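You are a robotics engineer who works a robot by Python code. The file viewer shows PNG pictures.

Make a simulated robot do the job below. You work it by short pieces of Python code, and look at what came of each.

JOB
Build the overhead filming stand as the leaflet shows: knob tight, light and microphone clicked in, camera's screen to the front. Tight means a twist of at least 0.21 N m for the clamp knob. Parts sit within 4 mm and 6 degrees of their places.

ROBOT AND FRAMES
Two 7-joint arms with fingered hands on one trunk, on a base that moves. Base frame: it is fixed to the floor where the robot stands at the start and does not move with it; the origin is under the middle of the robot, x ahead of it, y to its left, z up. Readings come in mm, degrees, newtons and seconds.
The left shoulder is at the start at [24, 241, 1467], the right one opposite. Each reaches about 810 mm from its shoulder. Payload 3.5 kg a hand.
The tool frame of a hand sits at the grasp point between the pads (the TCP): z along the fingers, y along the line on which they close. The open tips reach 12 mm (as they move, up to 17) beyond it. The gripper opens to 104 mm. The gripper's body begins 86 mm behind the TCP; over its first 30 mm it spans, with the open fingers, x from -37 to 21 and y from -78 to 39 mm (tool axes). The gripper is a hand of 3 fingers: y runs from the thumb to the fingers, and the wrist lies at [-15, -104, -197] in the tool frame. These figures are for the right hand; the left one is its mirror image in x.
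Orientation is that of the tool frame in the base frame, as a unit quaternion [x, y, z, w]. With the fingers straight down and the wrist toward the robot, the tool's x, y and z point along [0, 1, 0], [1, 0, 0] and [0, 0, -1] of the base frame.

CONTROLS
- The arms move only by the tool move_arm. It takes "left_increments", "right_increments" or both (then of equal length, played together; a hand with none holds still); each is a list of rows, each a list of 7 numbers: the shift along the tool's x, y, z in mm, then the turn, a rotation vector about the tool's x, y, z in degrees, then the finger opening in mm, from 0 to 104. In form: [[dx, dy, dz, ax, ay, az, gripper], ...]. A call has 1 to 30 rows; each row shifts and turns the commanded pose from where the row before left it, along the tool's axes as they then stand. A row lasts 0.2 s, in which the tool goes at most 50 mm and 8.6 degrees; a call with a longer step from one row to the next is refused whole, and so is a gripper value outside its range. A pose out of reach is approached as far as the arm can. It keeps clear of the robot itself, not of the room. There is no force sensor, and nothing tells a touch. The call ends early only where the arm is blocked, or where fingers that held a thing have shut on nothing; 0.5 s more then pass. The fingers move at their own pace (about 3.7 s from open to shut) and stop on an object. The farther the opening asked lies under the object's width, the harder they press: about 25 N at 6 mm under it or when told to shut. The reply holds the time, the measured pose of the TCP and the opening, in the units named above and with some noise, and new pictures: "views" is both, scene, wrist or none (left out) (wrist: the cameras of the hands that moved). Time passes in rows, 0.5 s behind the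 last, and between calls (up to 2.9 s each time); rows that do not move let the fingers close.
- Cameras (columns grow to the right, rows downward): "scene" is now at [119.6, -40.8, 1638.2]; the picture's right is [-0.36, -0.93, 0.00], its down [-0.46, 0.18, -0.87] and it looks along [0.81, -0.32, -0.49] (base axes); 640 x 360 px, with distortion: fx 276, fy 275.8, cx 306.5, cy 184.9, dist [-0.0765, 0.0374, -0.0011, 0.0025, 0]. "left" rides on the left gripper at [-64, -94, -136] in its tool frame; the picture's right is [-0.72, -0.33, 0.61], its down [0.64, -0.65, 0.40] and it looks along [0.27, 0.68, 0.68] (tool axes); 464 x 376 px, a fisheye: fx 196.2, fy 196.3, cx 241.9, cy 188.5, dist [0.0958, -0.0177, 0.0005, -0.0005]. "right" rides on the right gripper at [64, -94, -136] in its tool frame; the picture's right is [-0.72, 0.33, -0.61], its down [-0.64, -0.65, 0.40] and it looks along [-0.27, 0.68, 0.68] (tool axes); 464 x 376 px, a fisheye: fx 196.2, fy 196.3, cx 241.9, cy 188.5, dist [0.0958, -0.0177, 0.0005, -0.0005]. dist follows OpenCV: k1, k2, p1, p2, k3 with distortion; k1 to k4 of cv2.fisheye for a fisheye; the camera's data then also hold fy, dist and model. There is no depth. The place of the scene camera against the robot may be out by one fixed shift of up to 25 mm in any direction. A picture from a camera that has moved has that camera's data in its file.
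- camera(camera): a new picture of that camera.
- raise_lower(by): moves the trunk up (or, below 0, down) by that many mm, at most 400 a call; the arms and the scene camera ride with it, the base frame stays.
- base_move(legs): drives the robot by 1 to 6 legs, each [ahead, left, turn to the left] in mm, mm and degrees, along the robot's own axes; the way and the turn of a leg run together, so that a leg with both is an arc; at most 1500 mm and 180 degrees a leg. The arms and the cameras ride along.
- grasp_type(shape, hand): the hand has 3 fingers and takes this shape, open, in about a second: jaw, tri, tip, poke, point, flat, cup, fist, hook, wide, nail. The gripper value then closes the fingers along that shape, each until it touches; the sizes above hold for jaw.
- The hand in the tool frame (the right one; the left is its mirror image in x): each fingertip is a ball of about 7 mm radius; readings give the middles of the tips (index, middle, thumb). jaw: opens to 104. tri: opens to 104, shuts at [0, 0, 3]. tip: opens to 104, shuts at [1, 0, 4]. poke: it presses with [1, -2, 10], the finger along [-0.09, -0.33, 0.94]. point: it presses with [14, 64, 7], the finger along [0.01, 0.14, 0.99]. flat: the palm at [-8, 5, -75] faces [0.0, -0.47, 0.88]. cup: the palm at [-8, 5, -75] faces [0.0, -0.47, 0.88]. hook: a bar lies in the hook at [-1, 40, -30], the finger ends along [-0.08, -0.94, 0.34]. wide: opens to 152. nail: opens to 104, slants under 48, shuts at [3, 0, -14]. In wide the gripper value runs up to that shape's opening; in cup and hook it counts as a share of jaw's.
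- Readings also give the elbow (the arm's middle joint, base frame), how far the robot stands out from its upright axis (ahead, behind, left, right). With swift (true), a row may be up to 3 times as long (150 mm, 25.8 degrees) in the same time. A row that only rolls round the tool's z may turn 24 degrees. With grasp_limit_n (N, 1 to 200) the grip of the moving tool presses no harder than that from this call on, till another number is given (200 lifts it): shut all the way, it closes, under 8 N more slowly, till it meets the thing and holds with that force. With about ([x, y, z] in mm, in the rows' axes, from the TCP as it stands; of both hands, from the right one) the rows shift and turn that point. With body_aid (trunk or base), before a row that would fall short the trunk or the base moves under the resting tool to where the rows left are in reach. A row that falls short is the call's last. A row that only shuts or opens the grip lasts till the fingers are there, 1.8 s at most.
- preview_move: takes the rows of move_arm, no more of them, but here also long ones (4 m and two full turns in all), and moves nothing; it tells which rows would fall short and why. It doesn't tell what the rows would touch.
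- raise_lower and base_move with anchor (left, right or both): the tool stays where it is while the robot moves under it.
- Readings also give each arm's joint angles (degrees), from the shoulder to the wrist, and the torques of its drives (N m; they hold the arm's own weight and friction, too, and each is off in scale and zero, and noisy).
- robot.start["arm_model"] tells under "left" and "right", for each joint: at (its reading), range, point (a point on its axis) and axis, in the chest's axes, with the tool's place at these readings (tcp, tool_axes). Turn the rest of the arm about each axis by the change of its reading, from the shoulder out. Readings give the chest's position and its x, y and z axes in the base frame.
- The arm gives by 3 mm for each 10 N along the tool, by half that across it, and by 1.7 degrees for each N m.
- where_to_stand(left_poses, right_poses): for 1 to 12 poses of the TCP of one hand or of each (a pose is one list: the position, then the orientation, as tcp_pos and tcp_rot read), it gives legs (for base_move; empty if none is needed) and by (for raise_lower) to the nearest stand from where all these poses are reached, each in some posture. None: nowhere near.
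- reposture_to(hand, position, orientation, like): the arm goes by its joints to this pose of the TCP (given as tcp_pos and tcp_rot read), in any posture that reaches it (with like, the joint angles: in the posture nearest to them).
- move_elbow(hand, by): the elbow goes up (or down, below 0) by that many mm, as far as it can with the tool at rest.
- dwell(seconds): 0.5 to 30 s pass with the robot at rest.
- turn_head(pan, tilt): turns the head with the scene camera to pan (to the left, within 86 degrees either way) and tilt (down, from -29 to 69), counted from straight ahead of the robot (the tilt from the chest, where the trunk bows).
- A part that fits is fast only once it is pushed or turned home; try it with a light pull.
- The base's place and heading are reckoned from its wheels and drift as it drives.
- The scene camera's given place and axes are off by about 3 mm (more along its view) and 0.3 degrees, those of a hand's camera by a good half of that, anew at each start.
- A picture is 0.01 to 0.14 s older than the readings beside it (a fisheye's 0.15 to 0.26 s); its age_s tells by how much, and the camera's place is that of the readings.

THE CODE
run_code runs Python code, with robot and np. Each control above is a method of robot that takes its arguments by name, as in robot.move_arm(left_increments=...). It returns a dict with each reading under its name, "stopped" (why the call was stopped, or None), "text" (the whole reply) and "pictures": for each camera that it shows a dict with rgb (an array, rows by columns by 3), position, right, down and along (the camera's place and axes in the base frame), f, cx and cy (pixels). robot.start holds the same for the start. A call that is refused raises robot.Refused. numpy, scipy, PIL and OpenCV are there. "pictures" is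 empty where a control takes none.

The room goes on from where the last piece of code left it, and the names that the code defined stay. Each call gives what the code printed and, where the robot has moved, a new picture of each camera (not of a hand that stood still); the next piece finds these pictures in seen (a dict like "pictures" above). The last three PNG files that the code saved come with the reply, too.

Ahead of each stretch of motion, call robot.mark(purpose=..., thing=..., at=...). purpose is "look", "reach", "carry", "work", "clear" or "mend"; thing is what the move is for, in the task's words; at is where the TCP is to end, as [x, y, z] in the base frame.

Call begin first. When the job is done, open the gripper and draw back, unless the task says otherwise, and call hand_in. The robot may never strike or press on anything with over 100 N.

Request:
begin()

```text
The code runs in /workdir/runs/start0.
clock: 0.0
left_tcp_pos: [340.4, -67.7, 1061.6]
left_tcp_rot: [0.707, 0.707, 0.0, 0.0]
left_opening: 103.5
left_shape: jaw
left_fingertips: [[-6.1, 57.5, 3.6], [10.8, 58.5, 4.1], [-0.1, -58.9, 1.9]]
left_joint angles: [16.4, -4.7, -61.5, 100.0, -20.7, -93.2, 58.2]
left_joint torques: [9.94, -5.07, 1.65, 3.72, -0.3, 0.34, 0.18]
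left_elbow: [116.7, 193.3, 1182.4]
right_tcp_pos: [338.3, -455.3, 1050.9]
right_tcp_rot: [0.708, 0.707, 0.0, 0.0]
right_opening: 103.6
right_shape: jaw
right_fingertips: [[5.9, 57.3, 2.9], [-11.3, 58.5, 4.1], [0.1, -59.3, 2.5]]
right_joint angles: [-7.0, 88.5, -37.7, 109.7, 20.9, -22.1, 69.3]
right_joint torques: [3.67, 9.64, 5.14, 0.43, -0.41, 0.28, -0.2]
right_elbow: [41.1, -539.2, 1441.4]
trunk travel left (down, up): [-562.0, 192.0]
robot x, y, heading: [-2.2, -2.3, -0.2]
stands out: [416.0, 240.0, 299.0, 602.0]
chest position: [4.4, 0.2, 1467.9]
chest axes: [[0.9999, 0.0, -0.0101], [0.0, 1.0, 0.0], [0.0101, 0.0, 0.9999]]
head pan, tilt: [-21.3, 29.2]
at 0 s; pictures: scene, right, left
```

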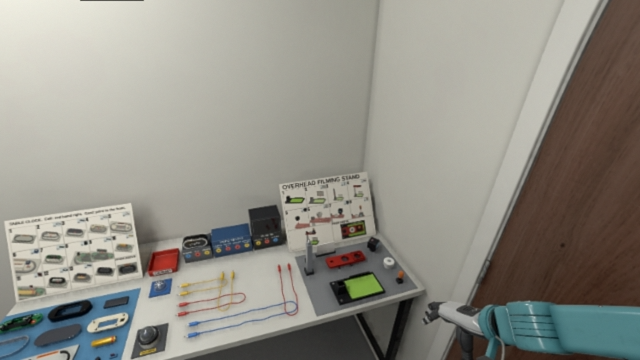

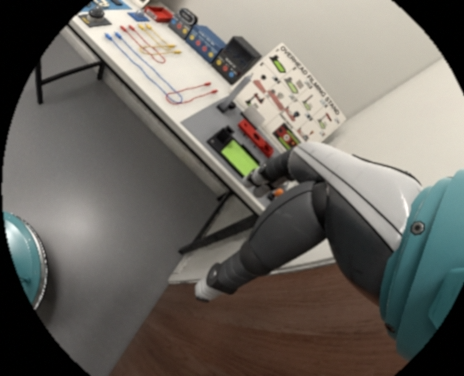

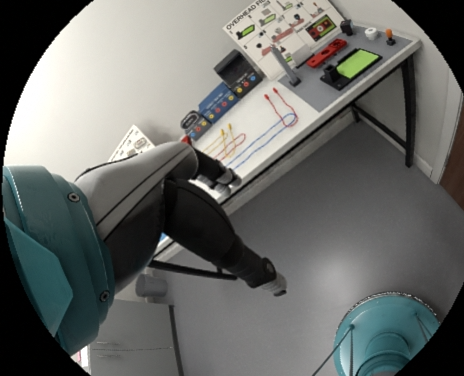

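```python
import cv2, json
from PIL import Image
s=robot.start
print(s.keys())
print(s['text'])
print(json.dumps(s['arm_model'],default=lambda o:np.array(o).tolist()))
for k,p in s['pictures'].items():
    print(k,{a:(b if a!='rgb' else b.shape) for a,b in p.items()})
im=s['pictures']['scene']['rgb']
Image.fromarray(cv2.resize(im[160:330,250:450],None,fx=6,fy=6,interpolation=cv2.INTER_CUBIC)).save('a.png')
print([m for m in dir(robot) if not m.startswith('_')])
```

```text
dict_keys(['stopped', 'text', 'clock', 'left_tcp_pos', 'left_tcp_rot', 'left_opening', 'left_shape', 'left_fingertips', 'left_joint angles', 'left_joint torques', 'left_elbow', 'right_tcp_pos', 'right_tcp_rot', 'right_opening', 'right_shape', 'right_fingertips', 'right_joint angles', 'right_joint torques', 'right_elbow', 'trunk travel left (down, up)', 'robot x, y, heading', 'stands out', 'chest position', 'chest axes', 'head pan, tilt', 'pictures', 'arm_model'])
clock: 0.0
left_tcp_pos: [340.4, -67.7, 1061.6]
left_tcp_rot: [0.707, 0.707, 0.0, 0.0]
left_opening: 103.5
left_shape: jaw
left_fingertips: [[-6.1, 57.5, 3.6], [10.8, 58.5, 4.1], [-0.1, -58.9, 1.9]]
left_joint angles: [16.4, -4.7, -61.5, 100.0, -20.7, -93.2, 58.2]
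left_joint torques: [9.94, -5.07, 1.65, 3.72, -0.3, 0.34, 0.18]
left_elbow: [116.7, 193.3, 1182.4]
right_tcp_pos: [338.3, -455.3, 1050.9]
right_tcp_rot: [0.708, 0.707, 0.0, 0.0]
right_opening: 103.6
right_shape: jaw
right_fingertips: [[5.9, 57.3, 2.9], [-11.3, 58.5, 4.1], [0.1, -59.3, 2.5]]
right_joint angles: [-7.0, 88.5, -37.7, 109.7, 20.9, -22.1, 69.3]
right_joint torques: [3.67, 9.64, 5.14, 0.43, -0.41, 0.28, -0.2]
right_elbow: [41.1, -539.2, 1441.4]
trunk travel left (down, up): [-562.0, 192.0]
robot x, y, heading: [-2.2, -2.3, -0.2]
stands out: [416.0, 240.0, 299.0, 602.0]
chest position: [4.4, 0.2, 1467.9]
chest axes: [[0.9999, 0.0, -0.0101], [0.0, 1.0, 0.0], [0.0101, 0.0, 0.9999]]
head pan, tilt: [-21.3, 29.2]
{"left": {"at": [16.41, -4.66, -61.5, 99.98, -20.72, -93.23, 58.22], "range": [[-66.0, 170.0], [-23.0, 147.0], [-147.0, 147.0], [2.0, 144.0], [-164.0, 164.0], [-115.0, 115.0], [-172.0, 172.0]], "point": [[20.0, 173.5, 0.0], [20.0, 240.5, 0.0], [45.5, 233.2, -86.5], [117.5, 190.8, -282.5], [161.7, 108.6, -276.0], [234.0, -52.1, -206.7], [267.6, -52.1, -250.3]], "axis": [[0.0, -1.0, 0.0], [0.9593, 0.0, 0.2825], [-0.2816, 0.0813, 0.9561], [-0.854, -0.4756, -0.2111], [-0.3822, 0.8486, -0.3659], [-0.6738, -0.5269, -0.5181], [-0.6099, 0.0007, 0.7925]], "slides": [false, false, false, false, false, false, false], "tcp": [340.5, -67.3, -402.9], "tool_axes": [[0.0003, 1.0, -0.0007], [0.9999, -0.0003, 0.0101], [0.0101, -0.0007, -0.9999]]}, "right": {"at": [-6.98, 88.51, -37.72, 109.72, 20.85, -22.13, 69.35], "range": [[-66.0, 170.0], [-23.0, 147.0], [-147.0, 147.0], [2.0, 144.0], [-164.0, 164.0], [-115.0, 115.0], [-172.0, 172.0]], "point": [[20.0, -173.5, 0.0], [20.0, -240.5, 0.0], [19.7, -331.0, -2.3], [39.5, -541.6, -28.0], [106.0, -537.0, -93.7], [232.9, -470.3, -217.4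], [266.4, -470.3, -260.9]], "axis": [[0.0, -1.0, 0.0], [-0.9926, 0.0, 0.1214], [-0.0032, -0.9997, -0.0259], [0.7033, -0.0206, 0.7106], [0.6702, 0.3524, -0.6531], [0.7416, -0.3523, 0.5709], [0.6099, -0.0002, -0.7925]], "slides": [false, false, false, false, false, false, false], "tcp": [339.3, -455.3, -413.5], "tool_axes": [[-0.0001, 1.0, -0.0004], [0.9999, 0.0002, 0.0102], [0.0102, -0.0004, -0.9999]]}}
scene {'position': array([ 119.6,  -40.8, 1638.2]), 'right': array([-0.3627, -0.9319,  0.    ]), 'down': array([-0.455 ,  0.177 , -0.8727]), 'along': array([ 0.8133, -0.3165, -0.4882]), 'f': 276.0, 'cx': 306.5, 'cy': 184.9, 'fy': 275.8, 'dist': array([-0.0765,  0.0374, -0.0011,  0.0025,  0.    ]), 'model': 'radial', 'age_s': 0.022, 'rgb': (360, 640, 3)}
right {'position': array([ 243.6, -392.6, 1186.6]), 'right': array([ 0.3278, -0.7182,  0.6138]), 'down': array([-0.6524, -0.6419, -0.4028]), 'along': array([ 0.6833, -0.2684, -0.679 ]), 'f': 196.2, 'cx': 241.9, 'cy': 188.5, 'fy': 196.3, 'dist': array([ 0.0958, -0.0177,  0.0005, -0.0005]), 'model': 'fisheye', 'age_s': 0.196, 'rgb': (376, 464, 3)}
left {'position': array([ 246. , -131.5, 1198.2]), 'right': array([-0.3263, -0.7202, -0.6123]), 'down': array([-0.6538,  0.6397, -0.4041]), 'along': array([ 0.6827,  0.2685, -0.6796]), 'f': 196.2, 'cx': 241.9, 'cy': 188.5, 'fy': 196.3, 'dist': array([ 0.0958, -0.0177,  0.0005, -0.0005]), 'model': 'fisheye', 'age_s': 0.188, 'rgb': (376, 464, 3)}
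['Refused', 'start']
at 0 s; pictures: a.png
```

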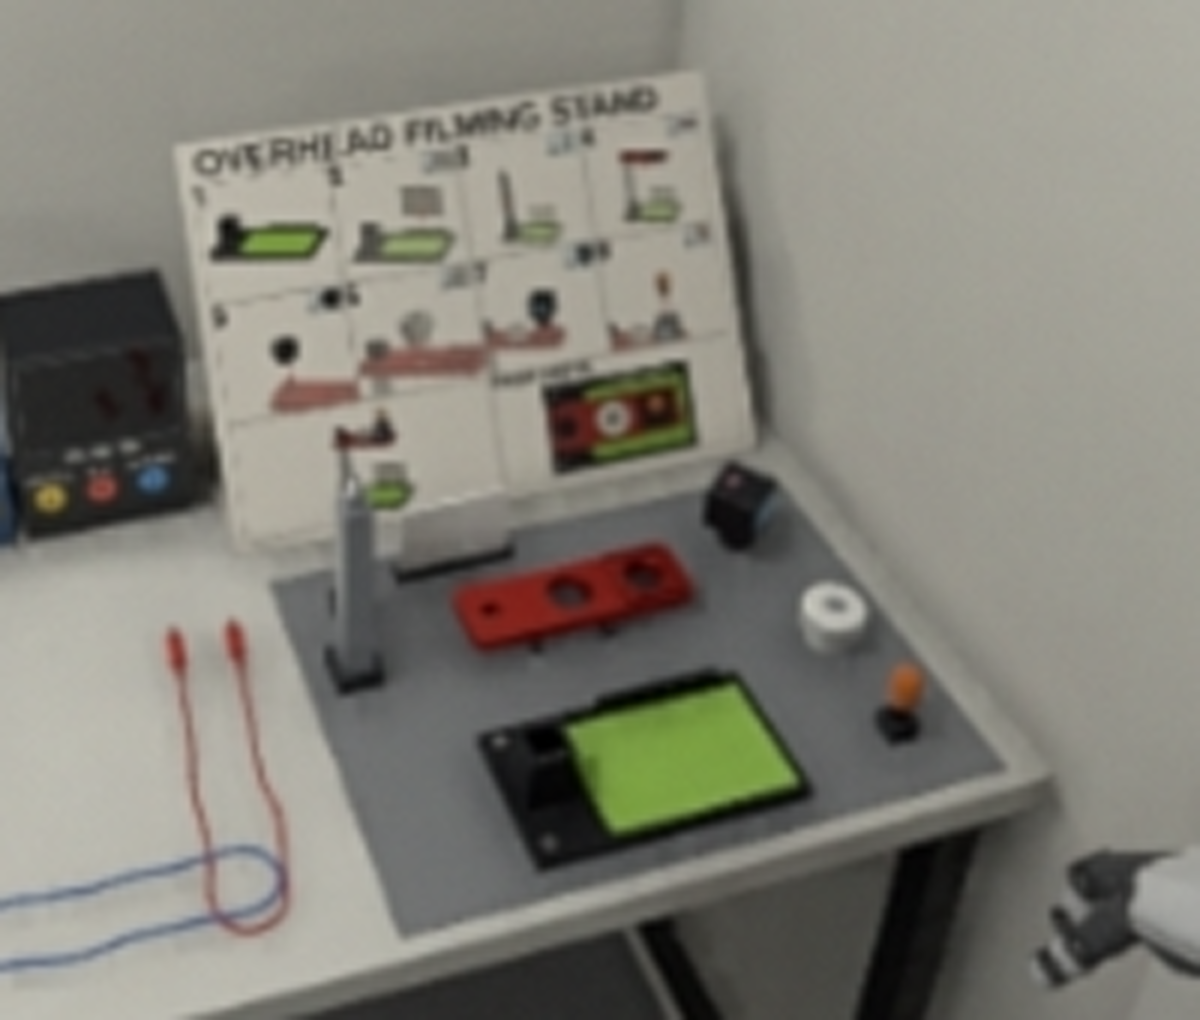

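```python
from scipy.spatial.transform import Rotation as Rot
np.set_printoptions(precision=2,suppress=True,linewidth=150)
def Kof(p): return np.array([[p['f'],0,p['cx']],[0,p.get('fy',p['f']),p['cy']],[0,0,1.]])
def Rof(p):
    R=np.array([p['right'],p['down'],p['along']]).T
    u,_,vt=np.linalg.svd(R); return u@vt
def ray(p,uv):
    uv=np.array(uv,float).reshape(-1,1,2)
    if p['model']=='fisheye': n=cv2.fisheye.undistortPoints(uv,Kof(p),np.array(p['dist'],float))
    else: n=cv2.undistortPointsIter(uv,Kof(p),np.array(p['dist'],float),None,None,(3,50,1e-9))
    n=n.reshape(-1,2); d=np.c_[n,np.ones(len(n))]@Rof(p).T
    d/=np.linalg.norm(d,axis=1)[:,None]
    return d[0] if len(d)==1 else d
def proj(p,X):
    X=np.array(X,float); one=X.ndim==1
    c=(X.reshape(-1,3)-p['position'])@Rof(p); k=p['dist']
    if p['model']=='fisheye':
        r=np.hypot(c[:,0],c[:,1])+1e-12; th=np.arctan2(r,c[:,2])
        td=th*(1+k[0]*th**2+k[1]*th**4+k[2]*th**6+k[3]*th**8)
        x=c[:,0]/r*td; y=c[:,1]/r*td
    else:
        a=c[:,0]/c[:,2]; b=c[:,1]/c[:,2]; r2=a*a+b*b
        q=1+k[0]*r2+k[1]*r2**2+k[4]*r2**3
        x=a*q+2*k[2]*a*b+k[3]*(r2+2*a*a); y=b*q+k[2]*(r2+2*b*b)+2*k[3]*a*b
    o=np.c_[x*p['f']+p['cx'],y*p['fy']+p['cy']]
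    return o[0] if one else o
def onz(p,uv,z):
    d=ray(p,uv)
    if d.ndim==1: return p['position']+d*(z-p['position'][2])/d[2]
    return p['position']+d*((z-p['position'][2])/d[:,2])[:,None]
def tri(*obs):
    A=np.zeros((3,3));b=np.zeros(3)
    for p,uv in obs:
        d=ray(p,uv);M=np.eye(3)-np.outer(d,d);A+=M;b+=M@p['position']
    X=np.linalg.solve(A,b)
    return X,[np.round(proj(p,X)-uv,1) for p,uv in obs]
def crop(p,x0,y0,x1,y1,sc=6,name='a.png',grid=10,gamma=1.0,pts=None,lines=None):
    im=p['rgb'] if isinstance(p,dict) else p
    x0,y0,x1,y1=[int(round(v)) for v in (x0,y0,x1,y1)]
    x0=max(x0,0);y0=max(y0,0);x1=min(x1,im.shape[1]);y1=min(y1,im.shape[0])
    c=im[y0:y1,x0:x1].astype(np.float32)
    c=cv2.resize(c,None,fx=sc,fy=sc,interpolation=cv2.INTER_CUBIC)
    c=(255*np.clip(c/255,0,1)**gamma).astype(np.uint8).copy()
    T=lambda q:(int(round((q[0]-x0+.5)*sc-.5)),int(round((q[1]-y0+.5)*sc-.5)))
    if grid:
        for x in range((x0+grid-1)//grid*grid,x1,grid):
            X=T((x,0))[0];cv2.line(c,(X,0),(X,8),(255,255,0),1);cv2.putText(c,str(x),(X-12,20),0,.38,(255,255,0),1)
            for y in range((y0+grid-1)//grid*grid,y1,grid): cv2.circle(c,T((x,y)),1,(0,255,255),-1)
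        for y in range((y0+grid-1)//grid*grid,y1,grid):
            Y=T((0,y))[1];cv2.line(c,(0,Y),(8,Y),(255,255,0),1);cv2.putText(c,str(y),(10,Y+4),0,.38,(255,255,0),1)
    if pts is not None:
        for q in pts: cv2.drawMarker(c,T(q),(255,0,255),cv2.MARKER_CROSS,9,1)
    if lines is not None:
        for L in lines:
            cv2.polylines(c,[np.array([T(q) for q in L],np.int32)],False,(255,0,255),1,cv2.LINE_AA)
    if name: Image.fromarray(c).save(name)
    return c
P0=s['pictures']
crop(P0['scene'],270,160,440,330,6,'a.png')
crop(P0['left'],250,0,430,130,6,'b.png')
crop(P0['right'],170,30,360,230,5,'c.png');
```

```text
at 0 s; pictures: a.png, b.png, c.png
```

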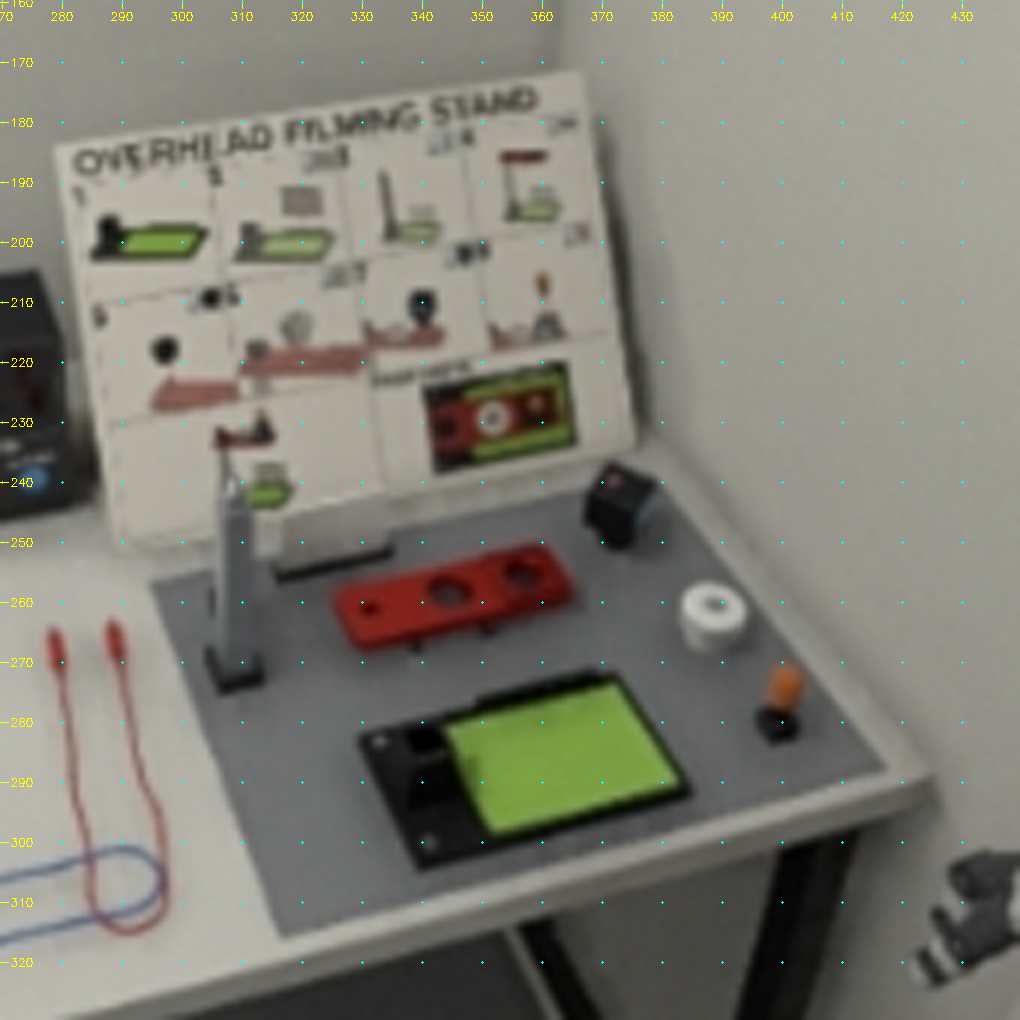

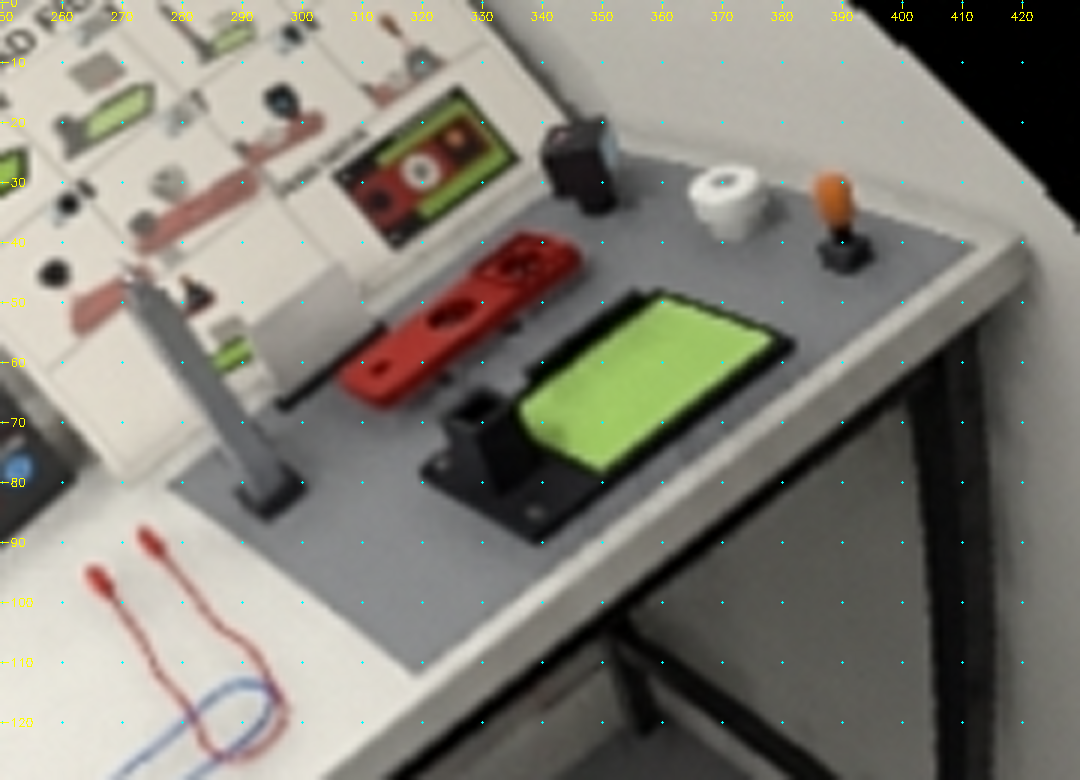

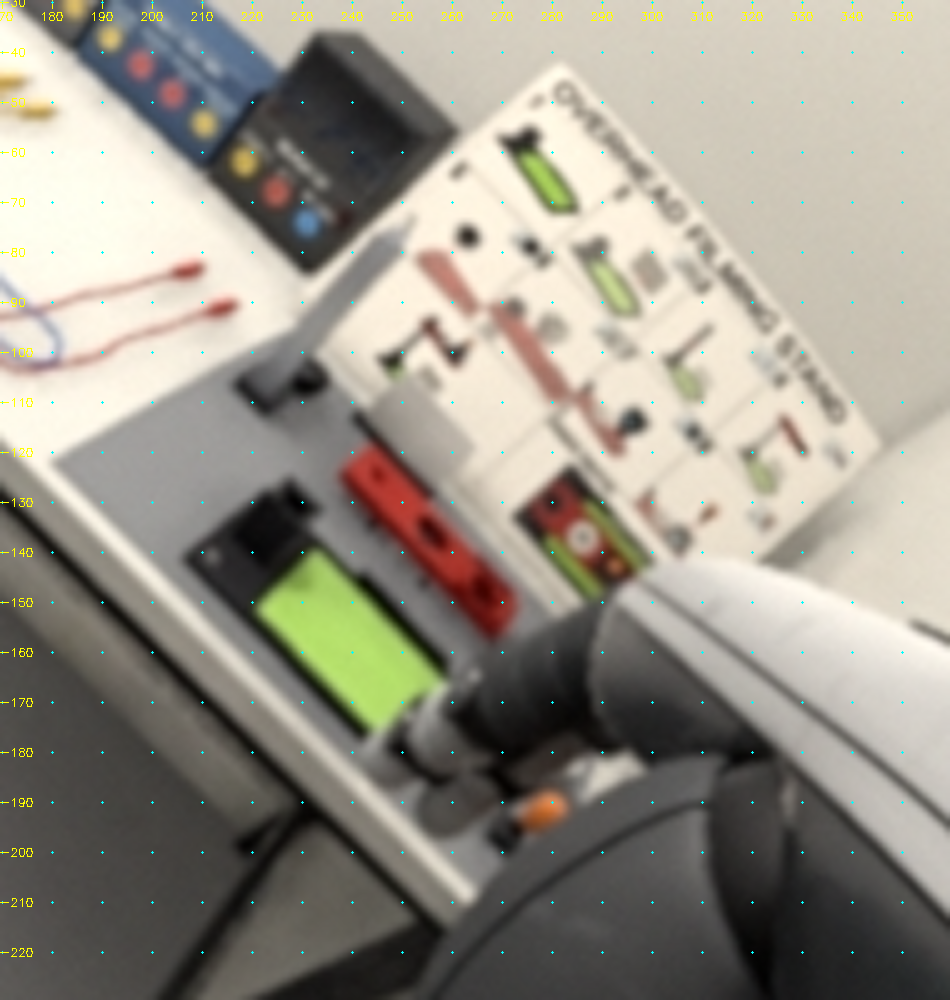

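```python
S,L,R_=P0['scene'],P0['left'],P0['right']
for n,a,b,c in [('matFL',(316.5,316),(319,112),(180,122)),('green FL',(352.3,298.7),(350,78),(221,150)),('green BL',(344,279),(336,68),(232,139)),('hole',(331,261),(313,61),(245.5,124.5)),('mic',(400.7,274),(388.6,33),(278.5,191.5)),('baseFL',(339.5,304.5),(339,90),(206.5,141.5))]:
    print(n,tri((S,a),(L,b),(R_,c)),tri((L,b),(R_,c)))
print(tri((S,(417,287.5)),(L,(413,40.5))))
print('leaf TL',tri((S,(278.5,184)),(R_,(282,42))),'TR',tri((S,(366.5,171.5)),(R_,(346,117.5))))
for z in (750,770):
  for n,uv in [('matFL',(316.5,316)),('matFR',(417,287.5)),('matBL',(294.5,257)),('tableFR',(425,289)),('edge',(280,326)),('edge',(170,357)),('leafBL',(289,252)),('leafBR',(376,234))]:
    print(z,n,onz(S,uv,z))
print('floor',onz(L,(412,167),0),onz(L,(440,183),0),onz(L,(462,203),0),onz(L,(356,120),0), onz(R_,(170,283),0),onz(R_,(112,362),0),onz(R_,(180,252),0))
print('base',onz(L,(385,293),250),onz(L,(340,325),250),onz(R_,(48,270),250))
```

```text
matFL (array([ 656.06, -286.63,  807.07]), [array([ 0.3, -2.1]), array([1.2, 1.1]), array([-1.3, -0.5])]) (array([ 664.45, -288.62,  803.26]), [array([0.3, 0.4]), array([ 0.4, -0.4])])
green FL (array([ 661.28, -423.48,  824.7 ]), [array([-0.2, -1.6]), array([ 1.1, -0.1]), array([-1.7,  0.1])]) (array([ 673.25, -427.73,  817.63]), [array([-0.2, -0.3]), array([-0.3,  0.3])])
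green BL (array([ 739.25, -434.16,  827.5 ]), [array([0.4, 0.7]), array([-0.9,  0.2]), array([0.8, 0. ])]) (array([ 729.74, -431.73,  832.79]), [array([0.1, 0.1]), array([ 0.1, -0.1])])
hole (array([ 850.33, -433.79,  828.12]), [array([ 0.5, -1.1]), array([0.5, 0.2]), array([-1.2, -0.3])]) (array([ 862.47, -438.36,  823.11]), [array([-0.1, -0.1]), array([-0.1,  0.1])])
mic (array([ 672.42, -632.28,  850.36]), [array([-0.6, -1. ]), array([ 1.1, -0.6]), array([-1.3,  0.2])]) (array([ 686.39, -642.05,  841.67]), [array([-0.3, -0.3]), array([-0.3,  0.3])])
baseFL (array([ 665.93, -377.58,  810.56]), [array([ 0.1, -1.8]), array([1.4, 0.8]), array([-1.2, -0.5])]) (array([ 676.52, -380.98,  804.71]), [array([0.3, 0.4]), array([ 0.3, -0.3])])
(array([ 616.93, -672.23,  814.47]), [array([-0.5, -0.3]), array([0.6, 0.1])])
leaf TL (array([1128.72, -307.61, 1066.25]), [array([ 0.7, -0.8]), array([-1.1, -0.1])]) TR (array([1077.84, -710.13, 1073.67]), [array([ 0.1, -0. ]), array([-0.1, -0. ])])
750 matFL [ 685.53 -299.02  750.  ]
750 matFR [ 653.88 -722.47  750.  ]
750 matBL [ 997.53 -324.17  750.  ]
750 tableFR [ 635.64 -747.09  750.  ]
750 edge [ 694.69 -164.98  750.  ]
750 edge [712.64 194.66 750.  ]
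750 leafBL [1037.33 -311.16  750.  ]
750 leafBR [1001.35 -758.22  750.  ]
770 matFL [ 672.78 -293.2   770.  ]
770 matFR [ 641.85 -707.12  770.  ]
770 matBL [ 977.77 -317.79  770.  ]
770 tableFR [ 624.02 -731.18  770.  ]
770 edge [ 681.74 -162.18  770.  ]
770 edge [699.29 189.35 770.  ]
770 leafBL [1016.66 -305.07  770.  ]
770 leafBR [ 981.5  -742.06  770.  ]
floor [ 638.05 -686.15    0.  ] [ 451.39 -725.91    0.  ] [ 284.89 -730.01    0.  ] [1189.13 -724.53    0.  ] [ 458.18 -724.61    0.  ] [ -79.14 -658.08    0.  ] [ 653.69 -681.73    0.  ]
base [ 209.38 -109.73  250.  ] [193.77 120.62 250.  ] [ 154.07 -199.91  250.  ]
at 0 s; pictures: none, as the robot has not moved
```

```python
AM=s['arm_model']
def fk(hand,q,rd=None):
    m=AM[hand]; T=np.eye(4); pts=[]
    for i in range(7):
        a=np.array(m['axis'][i],float);a/=np.linalg.norm(a);p=np.array(m['point'][i],float)
        pts.append((T@np.r_[p,1])[:3])
        Ri=Rot.from_rotvec(a*np.radians(q[i]-m['at'][i])).as_matrix()
        Ti=np.eye(4);Ti[:3,:3]=Ri;Ti[:3,3]=p-Ri@p;T=T@Ti
    tcp=(T@np.r_[m['tcp'],1])[:3];R=T[:3,:3]@np.array(m['tool_axes']).T
    pts=np.array(pts)
    if rd is not None:
        C=np.array(rd['chest axes']).T;c=np.array(rd['chest position'])
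        return C@tcp+c,C@R,pts@C.T+c
    return tcp,R,pts
print(fk('right',s['right_joint angles'],s))
r=robot.preview_move(right_increments=[[100,100,100,0,0,0,100]])
print(r)
q0=[0.7071,0.7071,0,0]
print(robot.where_to_stand(right_poses=[[930,-420,870]+q0,[850,-320,900]+q0,[890,-660,840]+q0,[675,-635,850]+q0,[720,-410,1050]+q0,[710,-510,1100]+q0]))
crop(L,340,90,464,260,5,'a.png');crop(R_,80,200,300,376,4,'b.png');crop(L,300,270,464,376,5,'c.png');
```

```text
(array([ 339.47, -455.08, 1050.95]), array([[-0.,  1., -0.],
       [ 1.,  0., -0.],
       [-0., -0., -1.]]), array([[  24.4 , -173.3 , 1467.7 ],
       [  24.4 , -240.3 , 1467.7 ],
       [  24.07, -330.8 , 1465.39],
       [  43.6 , -541.4 , 1439.45],
       [ 109.43, -536.82, 1373.09],
       [ 235.09, -470.16, 1248.11],
       [ 268.14, -470.14, 1204.27]]))
{'stopped': None, 'text': 'every row is in reach\nright fingertips at the last pose, as now bent (base frame): [[497.0, -349.0, 948.0], [498.0, -366.0, 947.0], [380.0, -355.0, 949.0]]', 'every row is in reach': '', 'right fingertips at the last pose, as now bent (base frame)': [[497.0, -349.0, 948.0], [498.0, -366.0, 947.0], [380.0, -355.0, 949.0]], 'pictures': {}}
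{'stopped': None, 'text': 'legs: [[300.0, -150.0, 0.0]]\nby: -400.0', 'legs': [[300.0, -150.0, 0.0]], 'by': -400.0, 'pictures': {}}
at 0 s; pictures: scene, a.png, b.png, c.png
```

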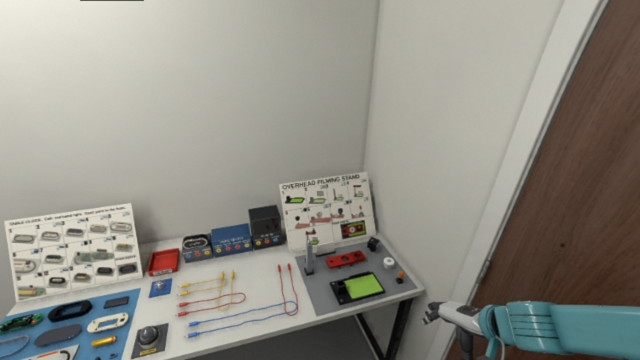

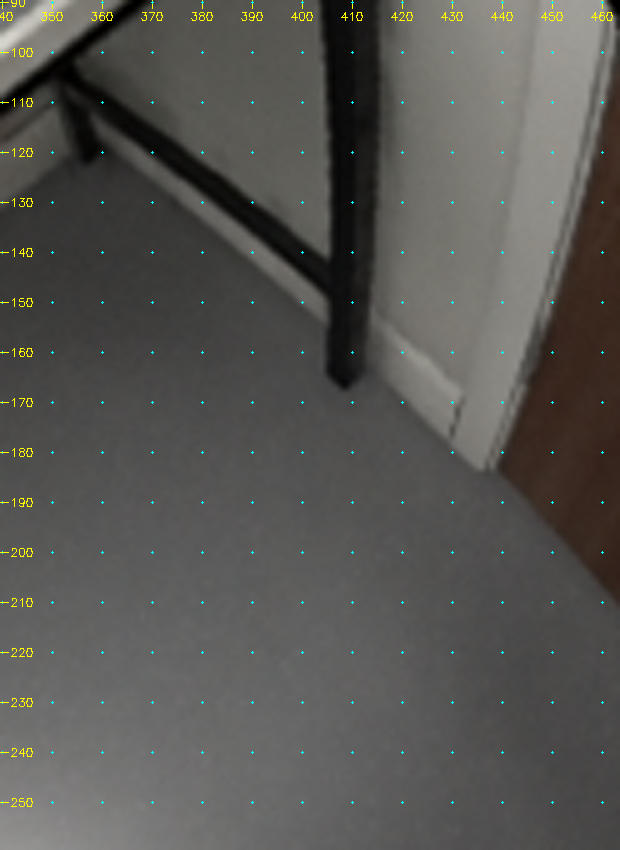

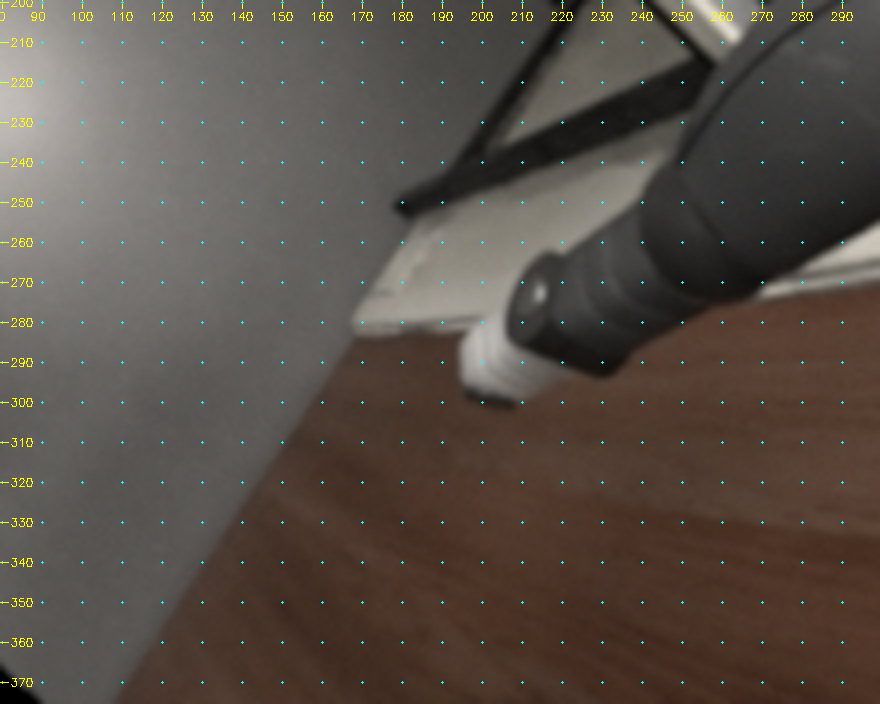

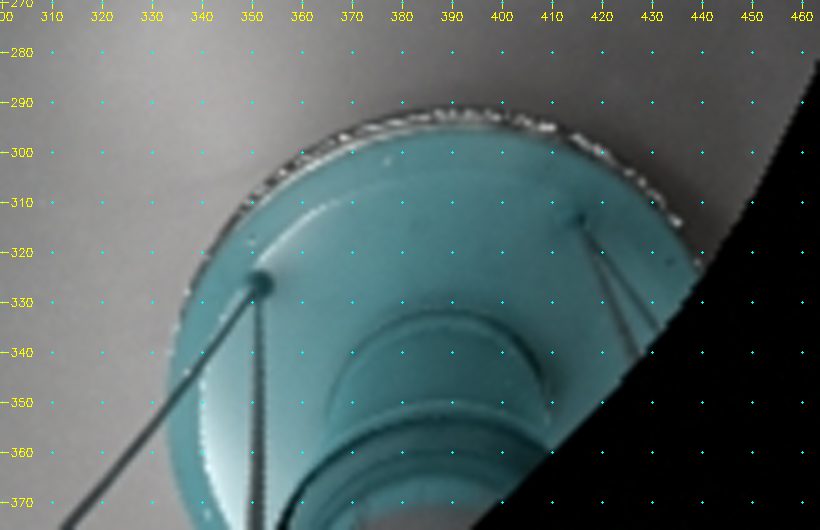

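```python
LOG=[]
def show(r,keys=('clock','stopped','right_tcp_pos','right_tcp_rot','right_opening','right_joint angles','right_elbow','left_tcp_pos','left_elbow','robot x, y, heading','stands out','chest position')):
    LOG.append(r)
    for k in keys: print(k,r.get(k))
robot.mark(purpose='reach',thing='overhead filming stand kit',at=[620,-590,1051])
r=robot.base_move(legs=[[412,-8,-15]]); show(r)
A1=r['pictures']['scene']
x,y,h=r['robot x, y, heading']
print(np.degrees(np.arctan2(-490-y,860-x))-h)
```

```text
clock 3.6
stopped None
right_tcp_pos [619.4, -586.2, 1050.5]
right_tcp_rot [0.792, 0.611, 0.0, 0.0]
right_opening 103.6
right_joint angles [-7.0, 88.6, -37.7, 109.8, 20.9, -22.1, 69.4]
right_elbow [312.4, -593.3, 1438.6]
left_tcp_pos [719.2, -211.2, 1060.5]
left_elbow [592.5, 100.3, 1189.7]
robot x, y, heading [405.2, -61.4, -14.8]
stands out [416.0, 240.0, 300.0, 602.0]
chest position [412.0, -60.2, 1468.4]
-28.501211777486123
at 4 s; pictures: scene, right, left
```

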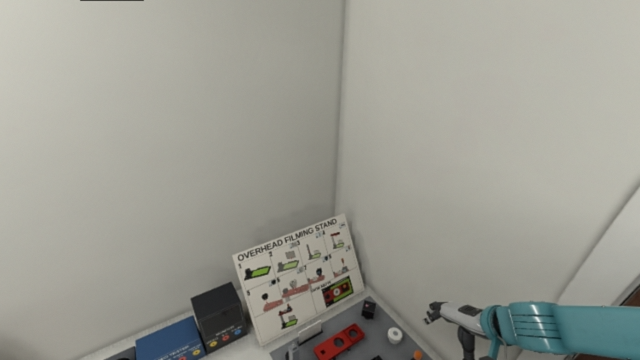

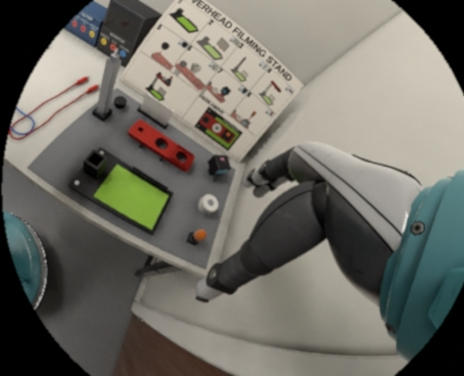

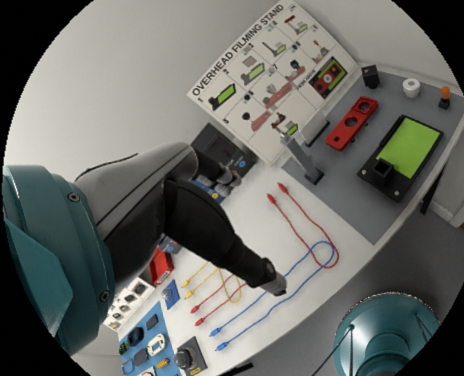

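```python
robot.mark(purpose='look',thing='leaflet and parts',at=r['right_tcp_pos'])
r=robot.turn_head(pan=-30,tilt=50); show(r,('clock','head pan, tilt'))
def snap(cam,n=6):
    ps=[robot.camera(camera=cam)['pictures'][cam] for i in range(n)]
    p=dict(ps[-1]); p['rgb']=np.mean([q['rgb'].astype(np.float32) for q in ps],0)
    for k in ('position','right','down','along'): p[k]=np.mean([q[k] for q in ps],0)
    p['sd']=np.std([q['position'] for q in ps],0)
    return p
B={c:snap(c,8) for c in ('scene','left','right')}
for c in B: print(c,B[c]['position'],B[c]['sd'])
rr=robot.camera(camera='scene'); print(rr['text'])
crop(B['scene'],220,100,440,320,5,'a.png',grid=20)
crop(B['right'],20,0,310,280,4,'b.png',grid=20)
crop(B['left'],180,0,464,250,4,'c.png',grid=20);
```

```text
clock 4.8
head pan, tilt [-30.0, 49.9]
scene [ 488.3 -128.8 1600.2] [0. 0. 0.]
left [ 611.8 -249.5 1198.1] [0. 0. 0.]
right [ 544.  -501.7 1185.5] [0. 0. 0.]
taken
at 5 s; pictures: scene, a.png, b.png, c.png
```

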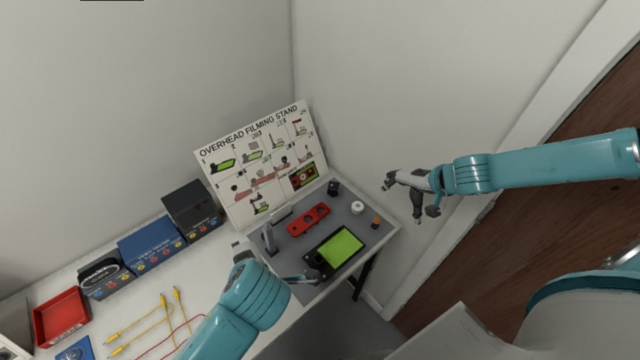

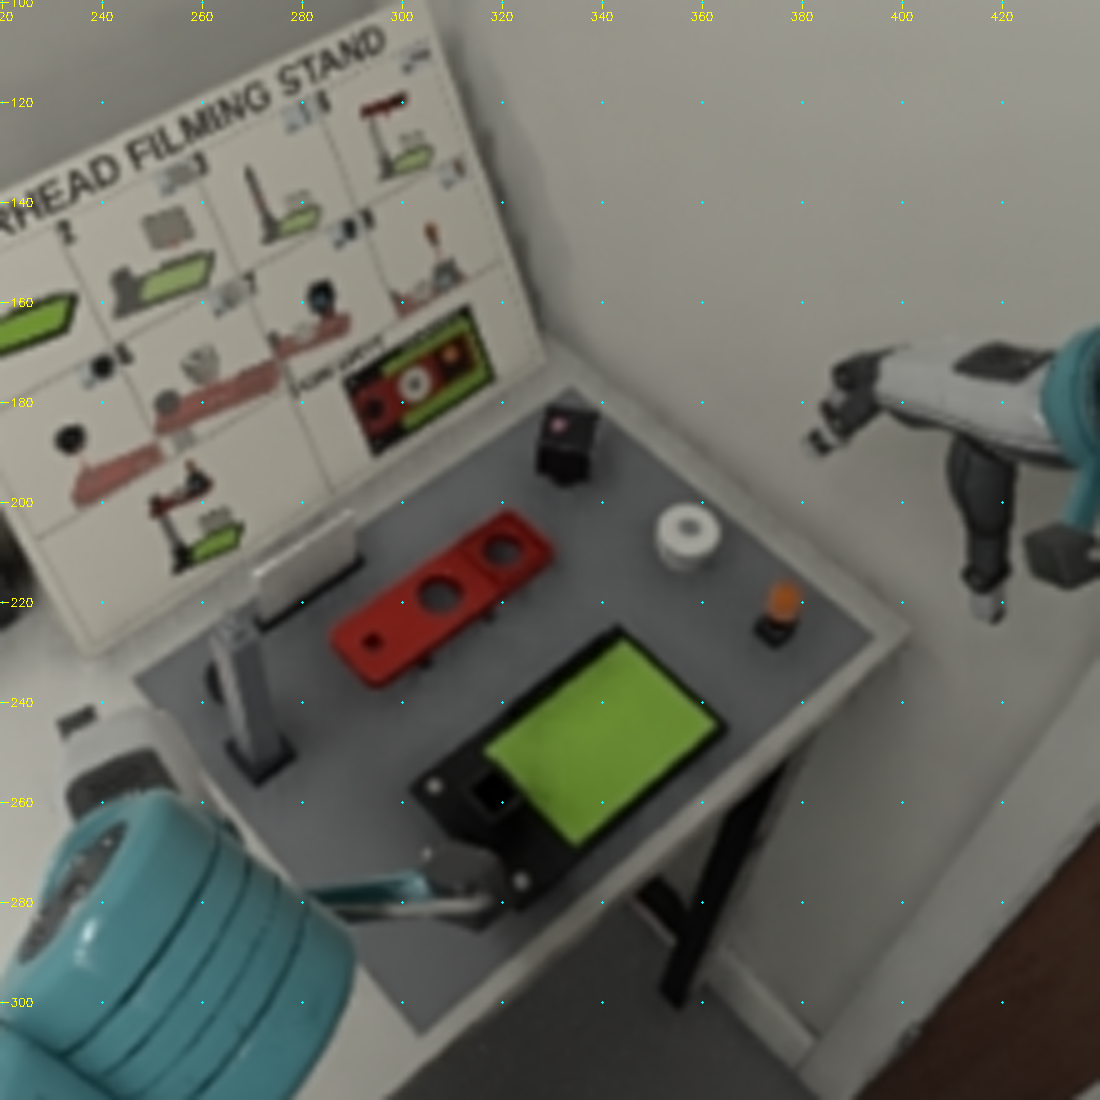

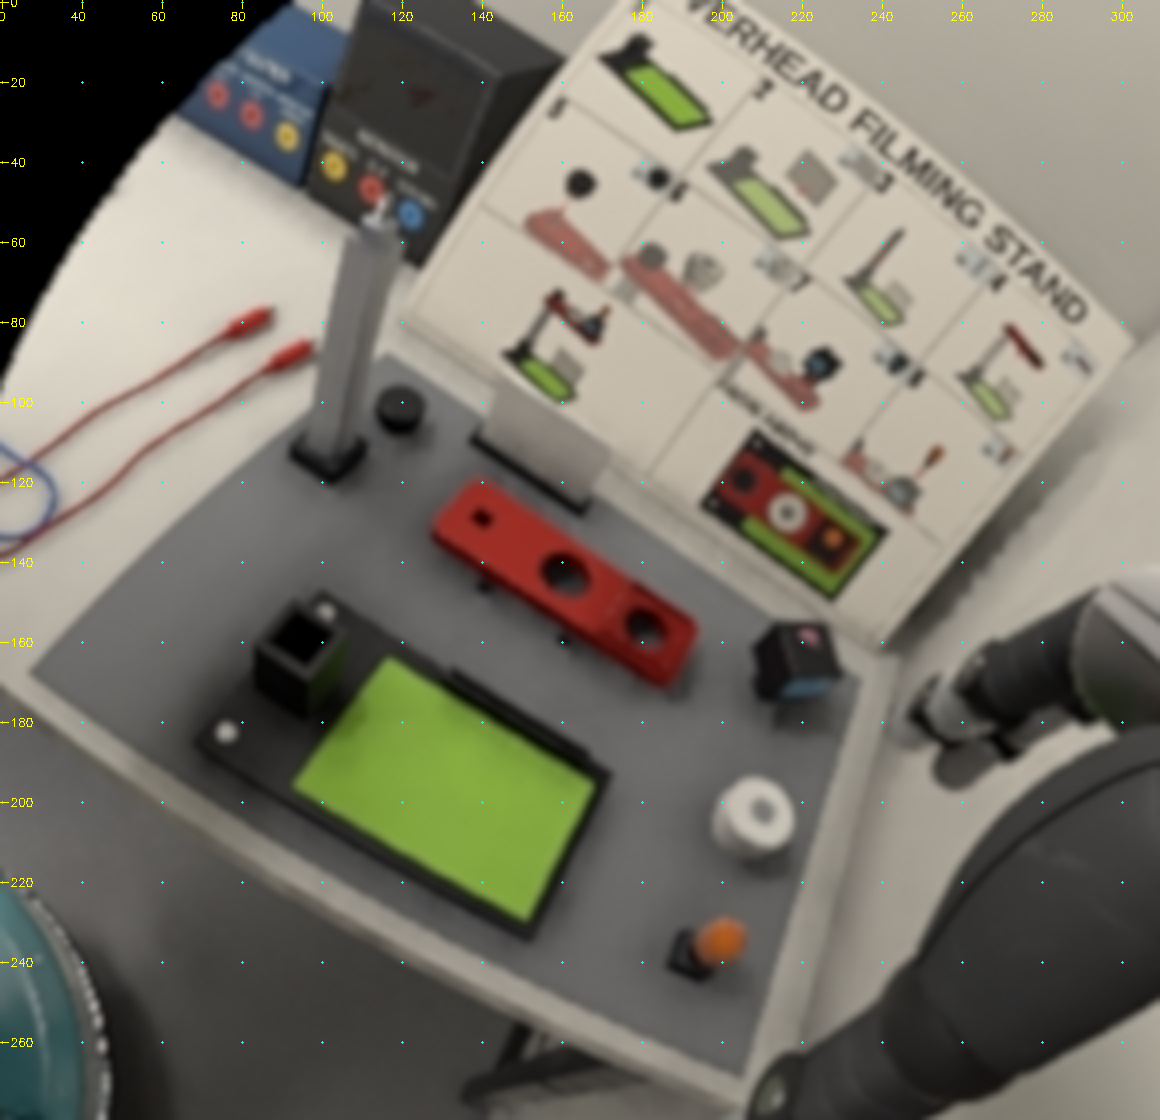

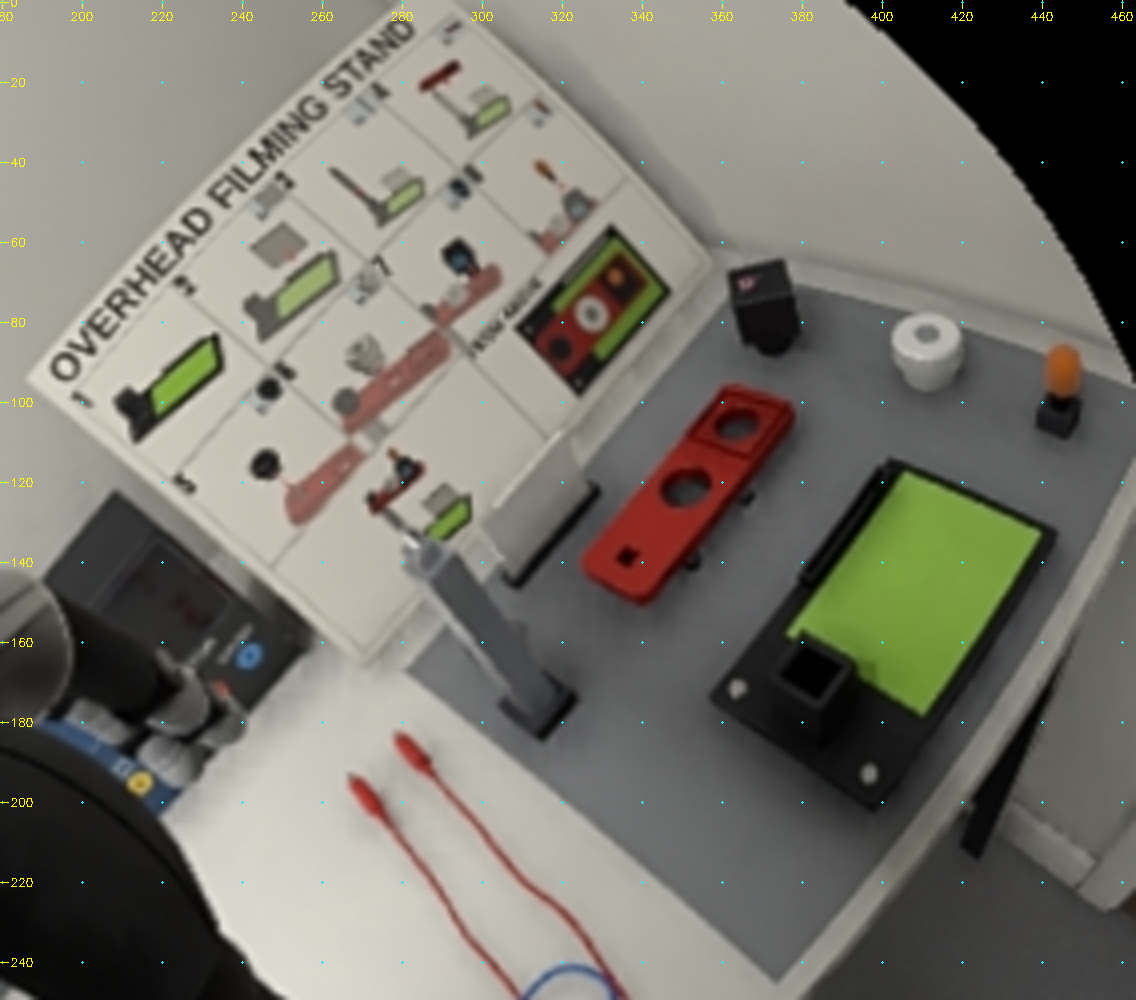

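```python
S,L,R_=B['scene'],B['left'],B['right']
obsB={'matFL':((303.5,306.5),(373.5,245),(26.5,167.5)),
'gFL':((334.7,268.8),(410,178.3),(92.5,196)),'gFR':((363.2,244.3),(439.7,133),(151.5,230.2)),'gBR':((344.2,227.2),(405.7,116.8),(168,196)),
'scr1':((306.4,256.8),(363.8,171.5),(100.8,152.3)),'scr2':((323.8,275.8),(396.8,192.8),(76,182.5)),
'hole':((294,227.8),(336.3,138.5),(140,128.8)),'ltop':((357.5,205),(411.2,82.7),(210,202.2)),'red':((331.3,184.6),(365.8,70.3),(221.5,158.6)),
'matBL':((246,235),(280.3,167),(116.5,87.5)),'leafBR':((329,171),(358,65),(238,161)),'leafBL':((237,229),(269,164),(119.5,78))}
for n,(a,b,c) in obsB.items():
    X,e=tri((L,b),(R_,c)); print(n,X,e,proj(S,X)-a)
print('TL',tri((S,(193,152)),(L,(185.5,94))),'TR',tri((S,(304.5,98)),(R_,(303.5,85))))
def rect(p,O,ex,ey,w,h,res,interp=cv2.INTER_CUBIC):
    a=np.arange(0,w,res);b=np.arange(0,h,res)
    A,Bb=np.meshgrid(a,b)
    X=np.array(O)+A[...,None]*np.array(ex)+Bb[...,None]*np.array(ey)
    uv=proj(p,X.reshape(-1,3)).reshape(A.shape+(2,)).astype(np.float32)
    return cv2.remap(p['rgb'].astype(np.float32),uv[...,0],uv[...,1],interp)
def save(im,name,gamma=1): Image.fromarray((255*np.clip(im/255.,0,1)**gamma).astype(np.uint8)).save(name)
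a=robot.camera(camera='right')['pictures']['right']['rgb'].astype(float);b=robot.camera(camera='right')['pictures']['right']['rgb'].astype(float)
print('noise',(a-b)[100:250,100:250].std())
```

```text
matFL [ 667.24 -287.65  801.42] [array([0.9, 1.2]), array([ 1., -1.])] [-1.49 -3.97]
gFL [ 679.04 -430.25  810.63] [array([0.8, 0.9]), array([ 0.8, -1. ])] [-1.64 -3.89]
gFR [ 668.93 -557.18  806.26] [array([0.6, 0.6]), array([ 0.5, -0.7])] [-1.59 -2.98]
gBR [ 750.67 -562.26  811.57] [array([0.6, 0.7]), array([ 0.6, -0.8])] [-0.72 -3.03]
scr1 [ 765.84 -397.21  814.04] [array([0.6, 0.7]), array([ 0.6, -0.7])] [-1.31 -4.02]
scr2 [ 686.   -391.05  812.64] [array([0.7, 0.8]), array([ 0.8, -0.8])] [-1.28 -3.98]
hole [ 862.46 -437.31  824.73] [array([0.4, 0.5]), array([ 0.5, -0.5])] [-0.87 -3.54]
ltop [ 770.26 -650.47  833.28] [array([0.3, 0.4]), array([ 0.3, -0.4])] [-1.1  -2.99]
red [ 884.53 -639.63  856.35] [array([0.2, 0.3]), array([ 0.2, -0.3])] [-1.1  -3.05]
matBL [ 964.51 -312.74  804.35] [array([0.6, 0.7]), array([ 0.7, -0.7])] [-0.94 -3.79]
leafBR [ 957.6  -711.41  812.04] [array([-0.1, -0.1]), array([-0.1,  0.1])] [-1.09 -1.86]
leafBL [ 992.98 -301.44  815.1 ] [array([0.9, 1. ]), array([ 0.9, -1. ])] [-0.35 -2.72]
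TL (array([1115.59, -303.98, 1073.48]), [array([ 1.6, -1.3]), array([-1. ,  2.1])]) TR (array([1091.05, -718.4 , 1069.05]), [array([ 0.6, -0.7]), array([-1.2, -0.2])])
noise 1.623669312693372
at 5 s; pictures: none, as the robot has not moved
```

```python
BL=np.array([990,-300,815.]);BR=np.array([960,-711,812.]);TL=np.array([1118,-308,1072.])
ex=(BR-BL)/np.linalg.norm(BR-BL);ey=(BL-TL);ey-=ex*(ex@ey);ey/=np.linalg.norm(ey)
LEAF=(TL-10*ex-10*ey,ex,ey,435,310)
save(rect(L,*LEAF,.35),'a.png');save(rect(R_,*LEAF,.35),'b.png')
save(rect(R_,[990,-270,812],[0,-1,0],[-1,0,0],450,370,.4),'c.png',.7)
```

```text
at 5 s; pictures: a.png, b.png, c.png
```

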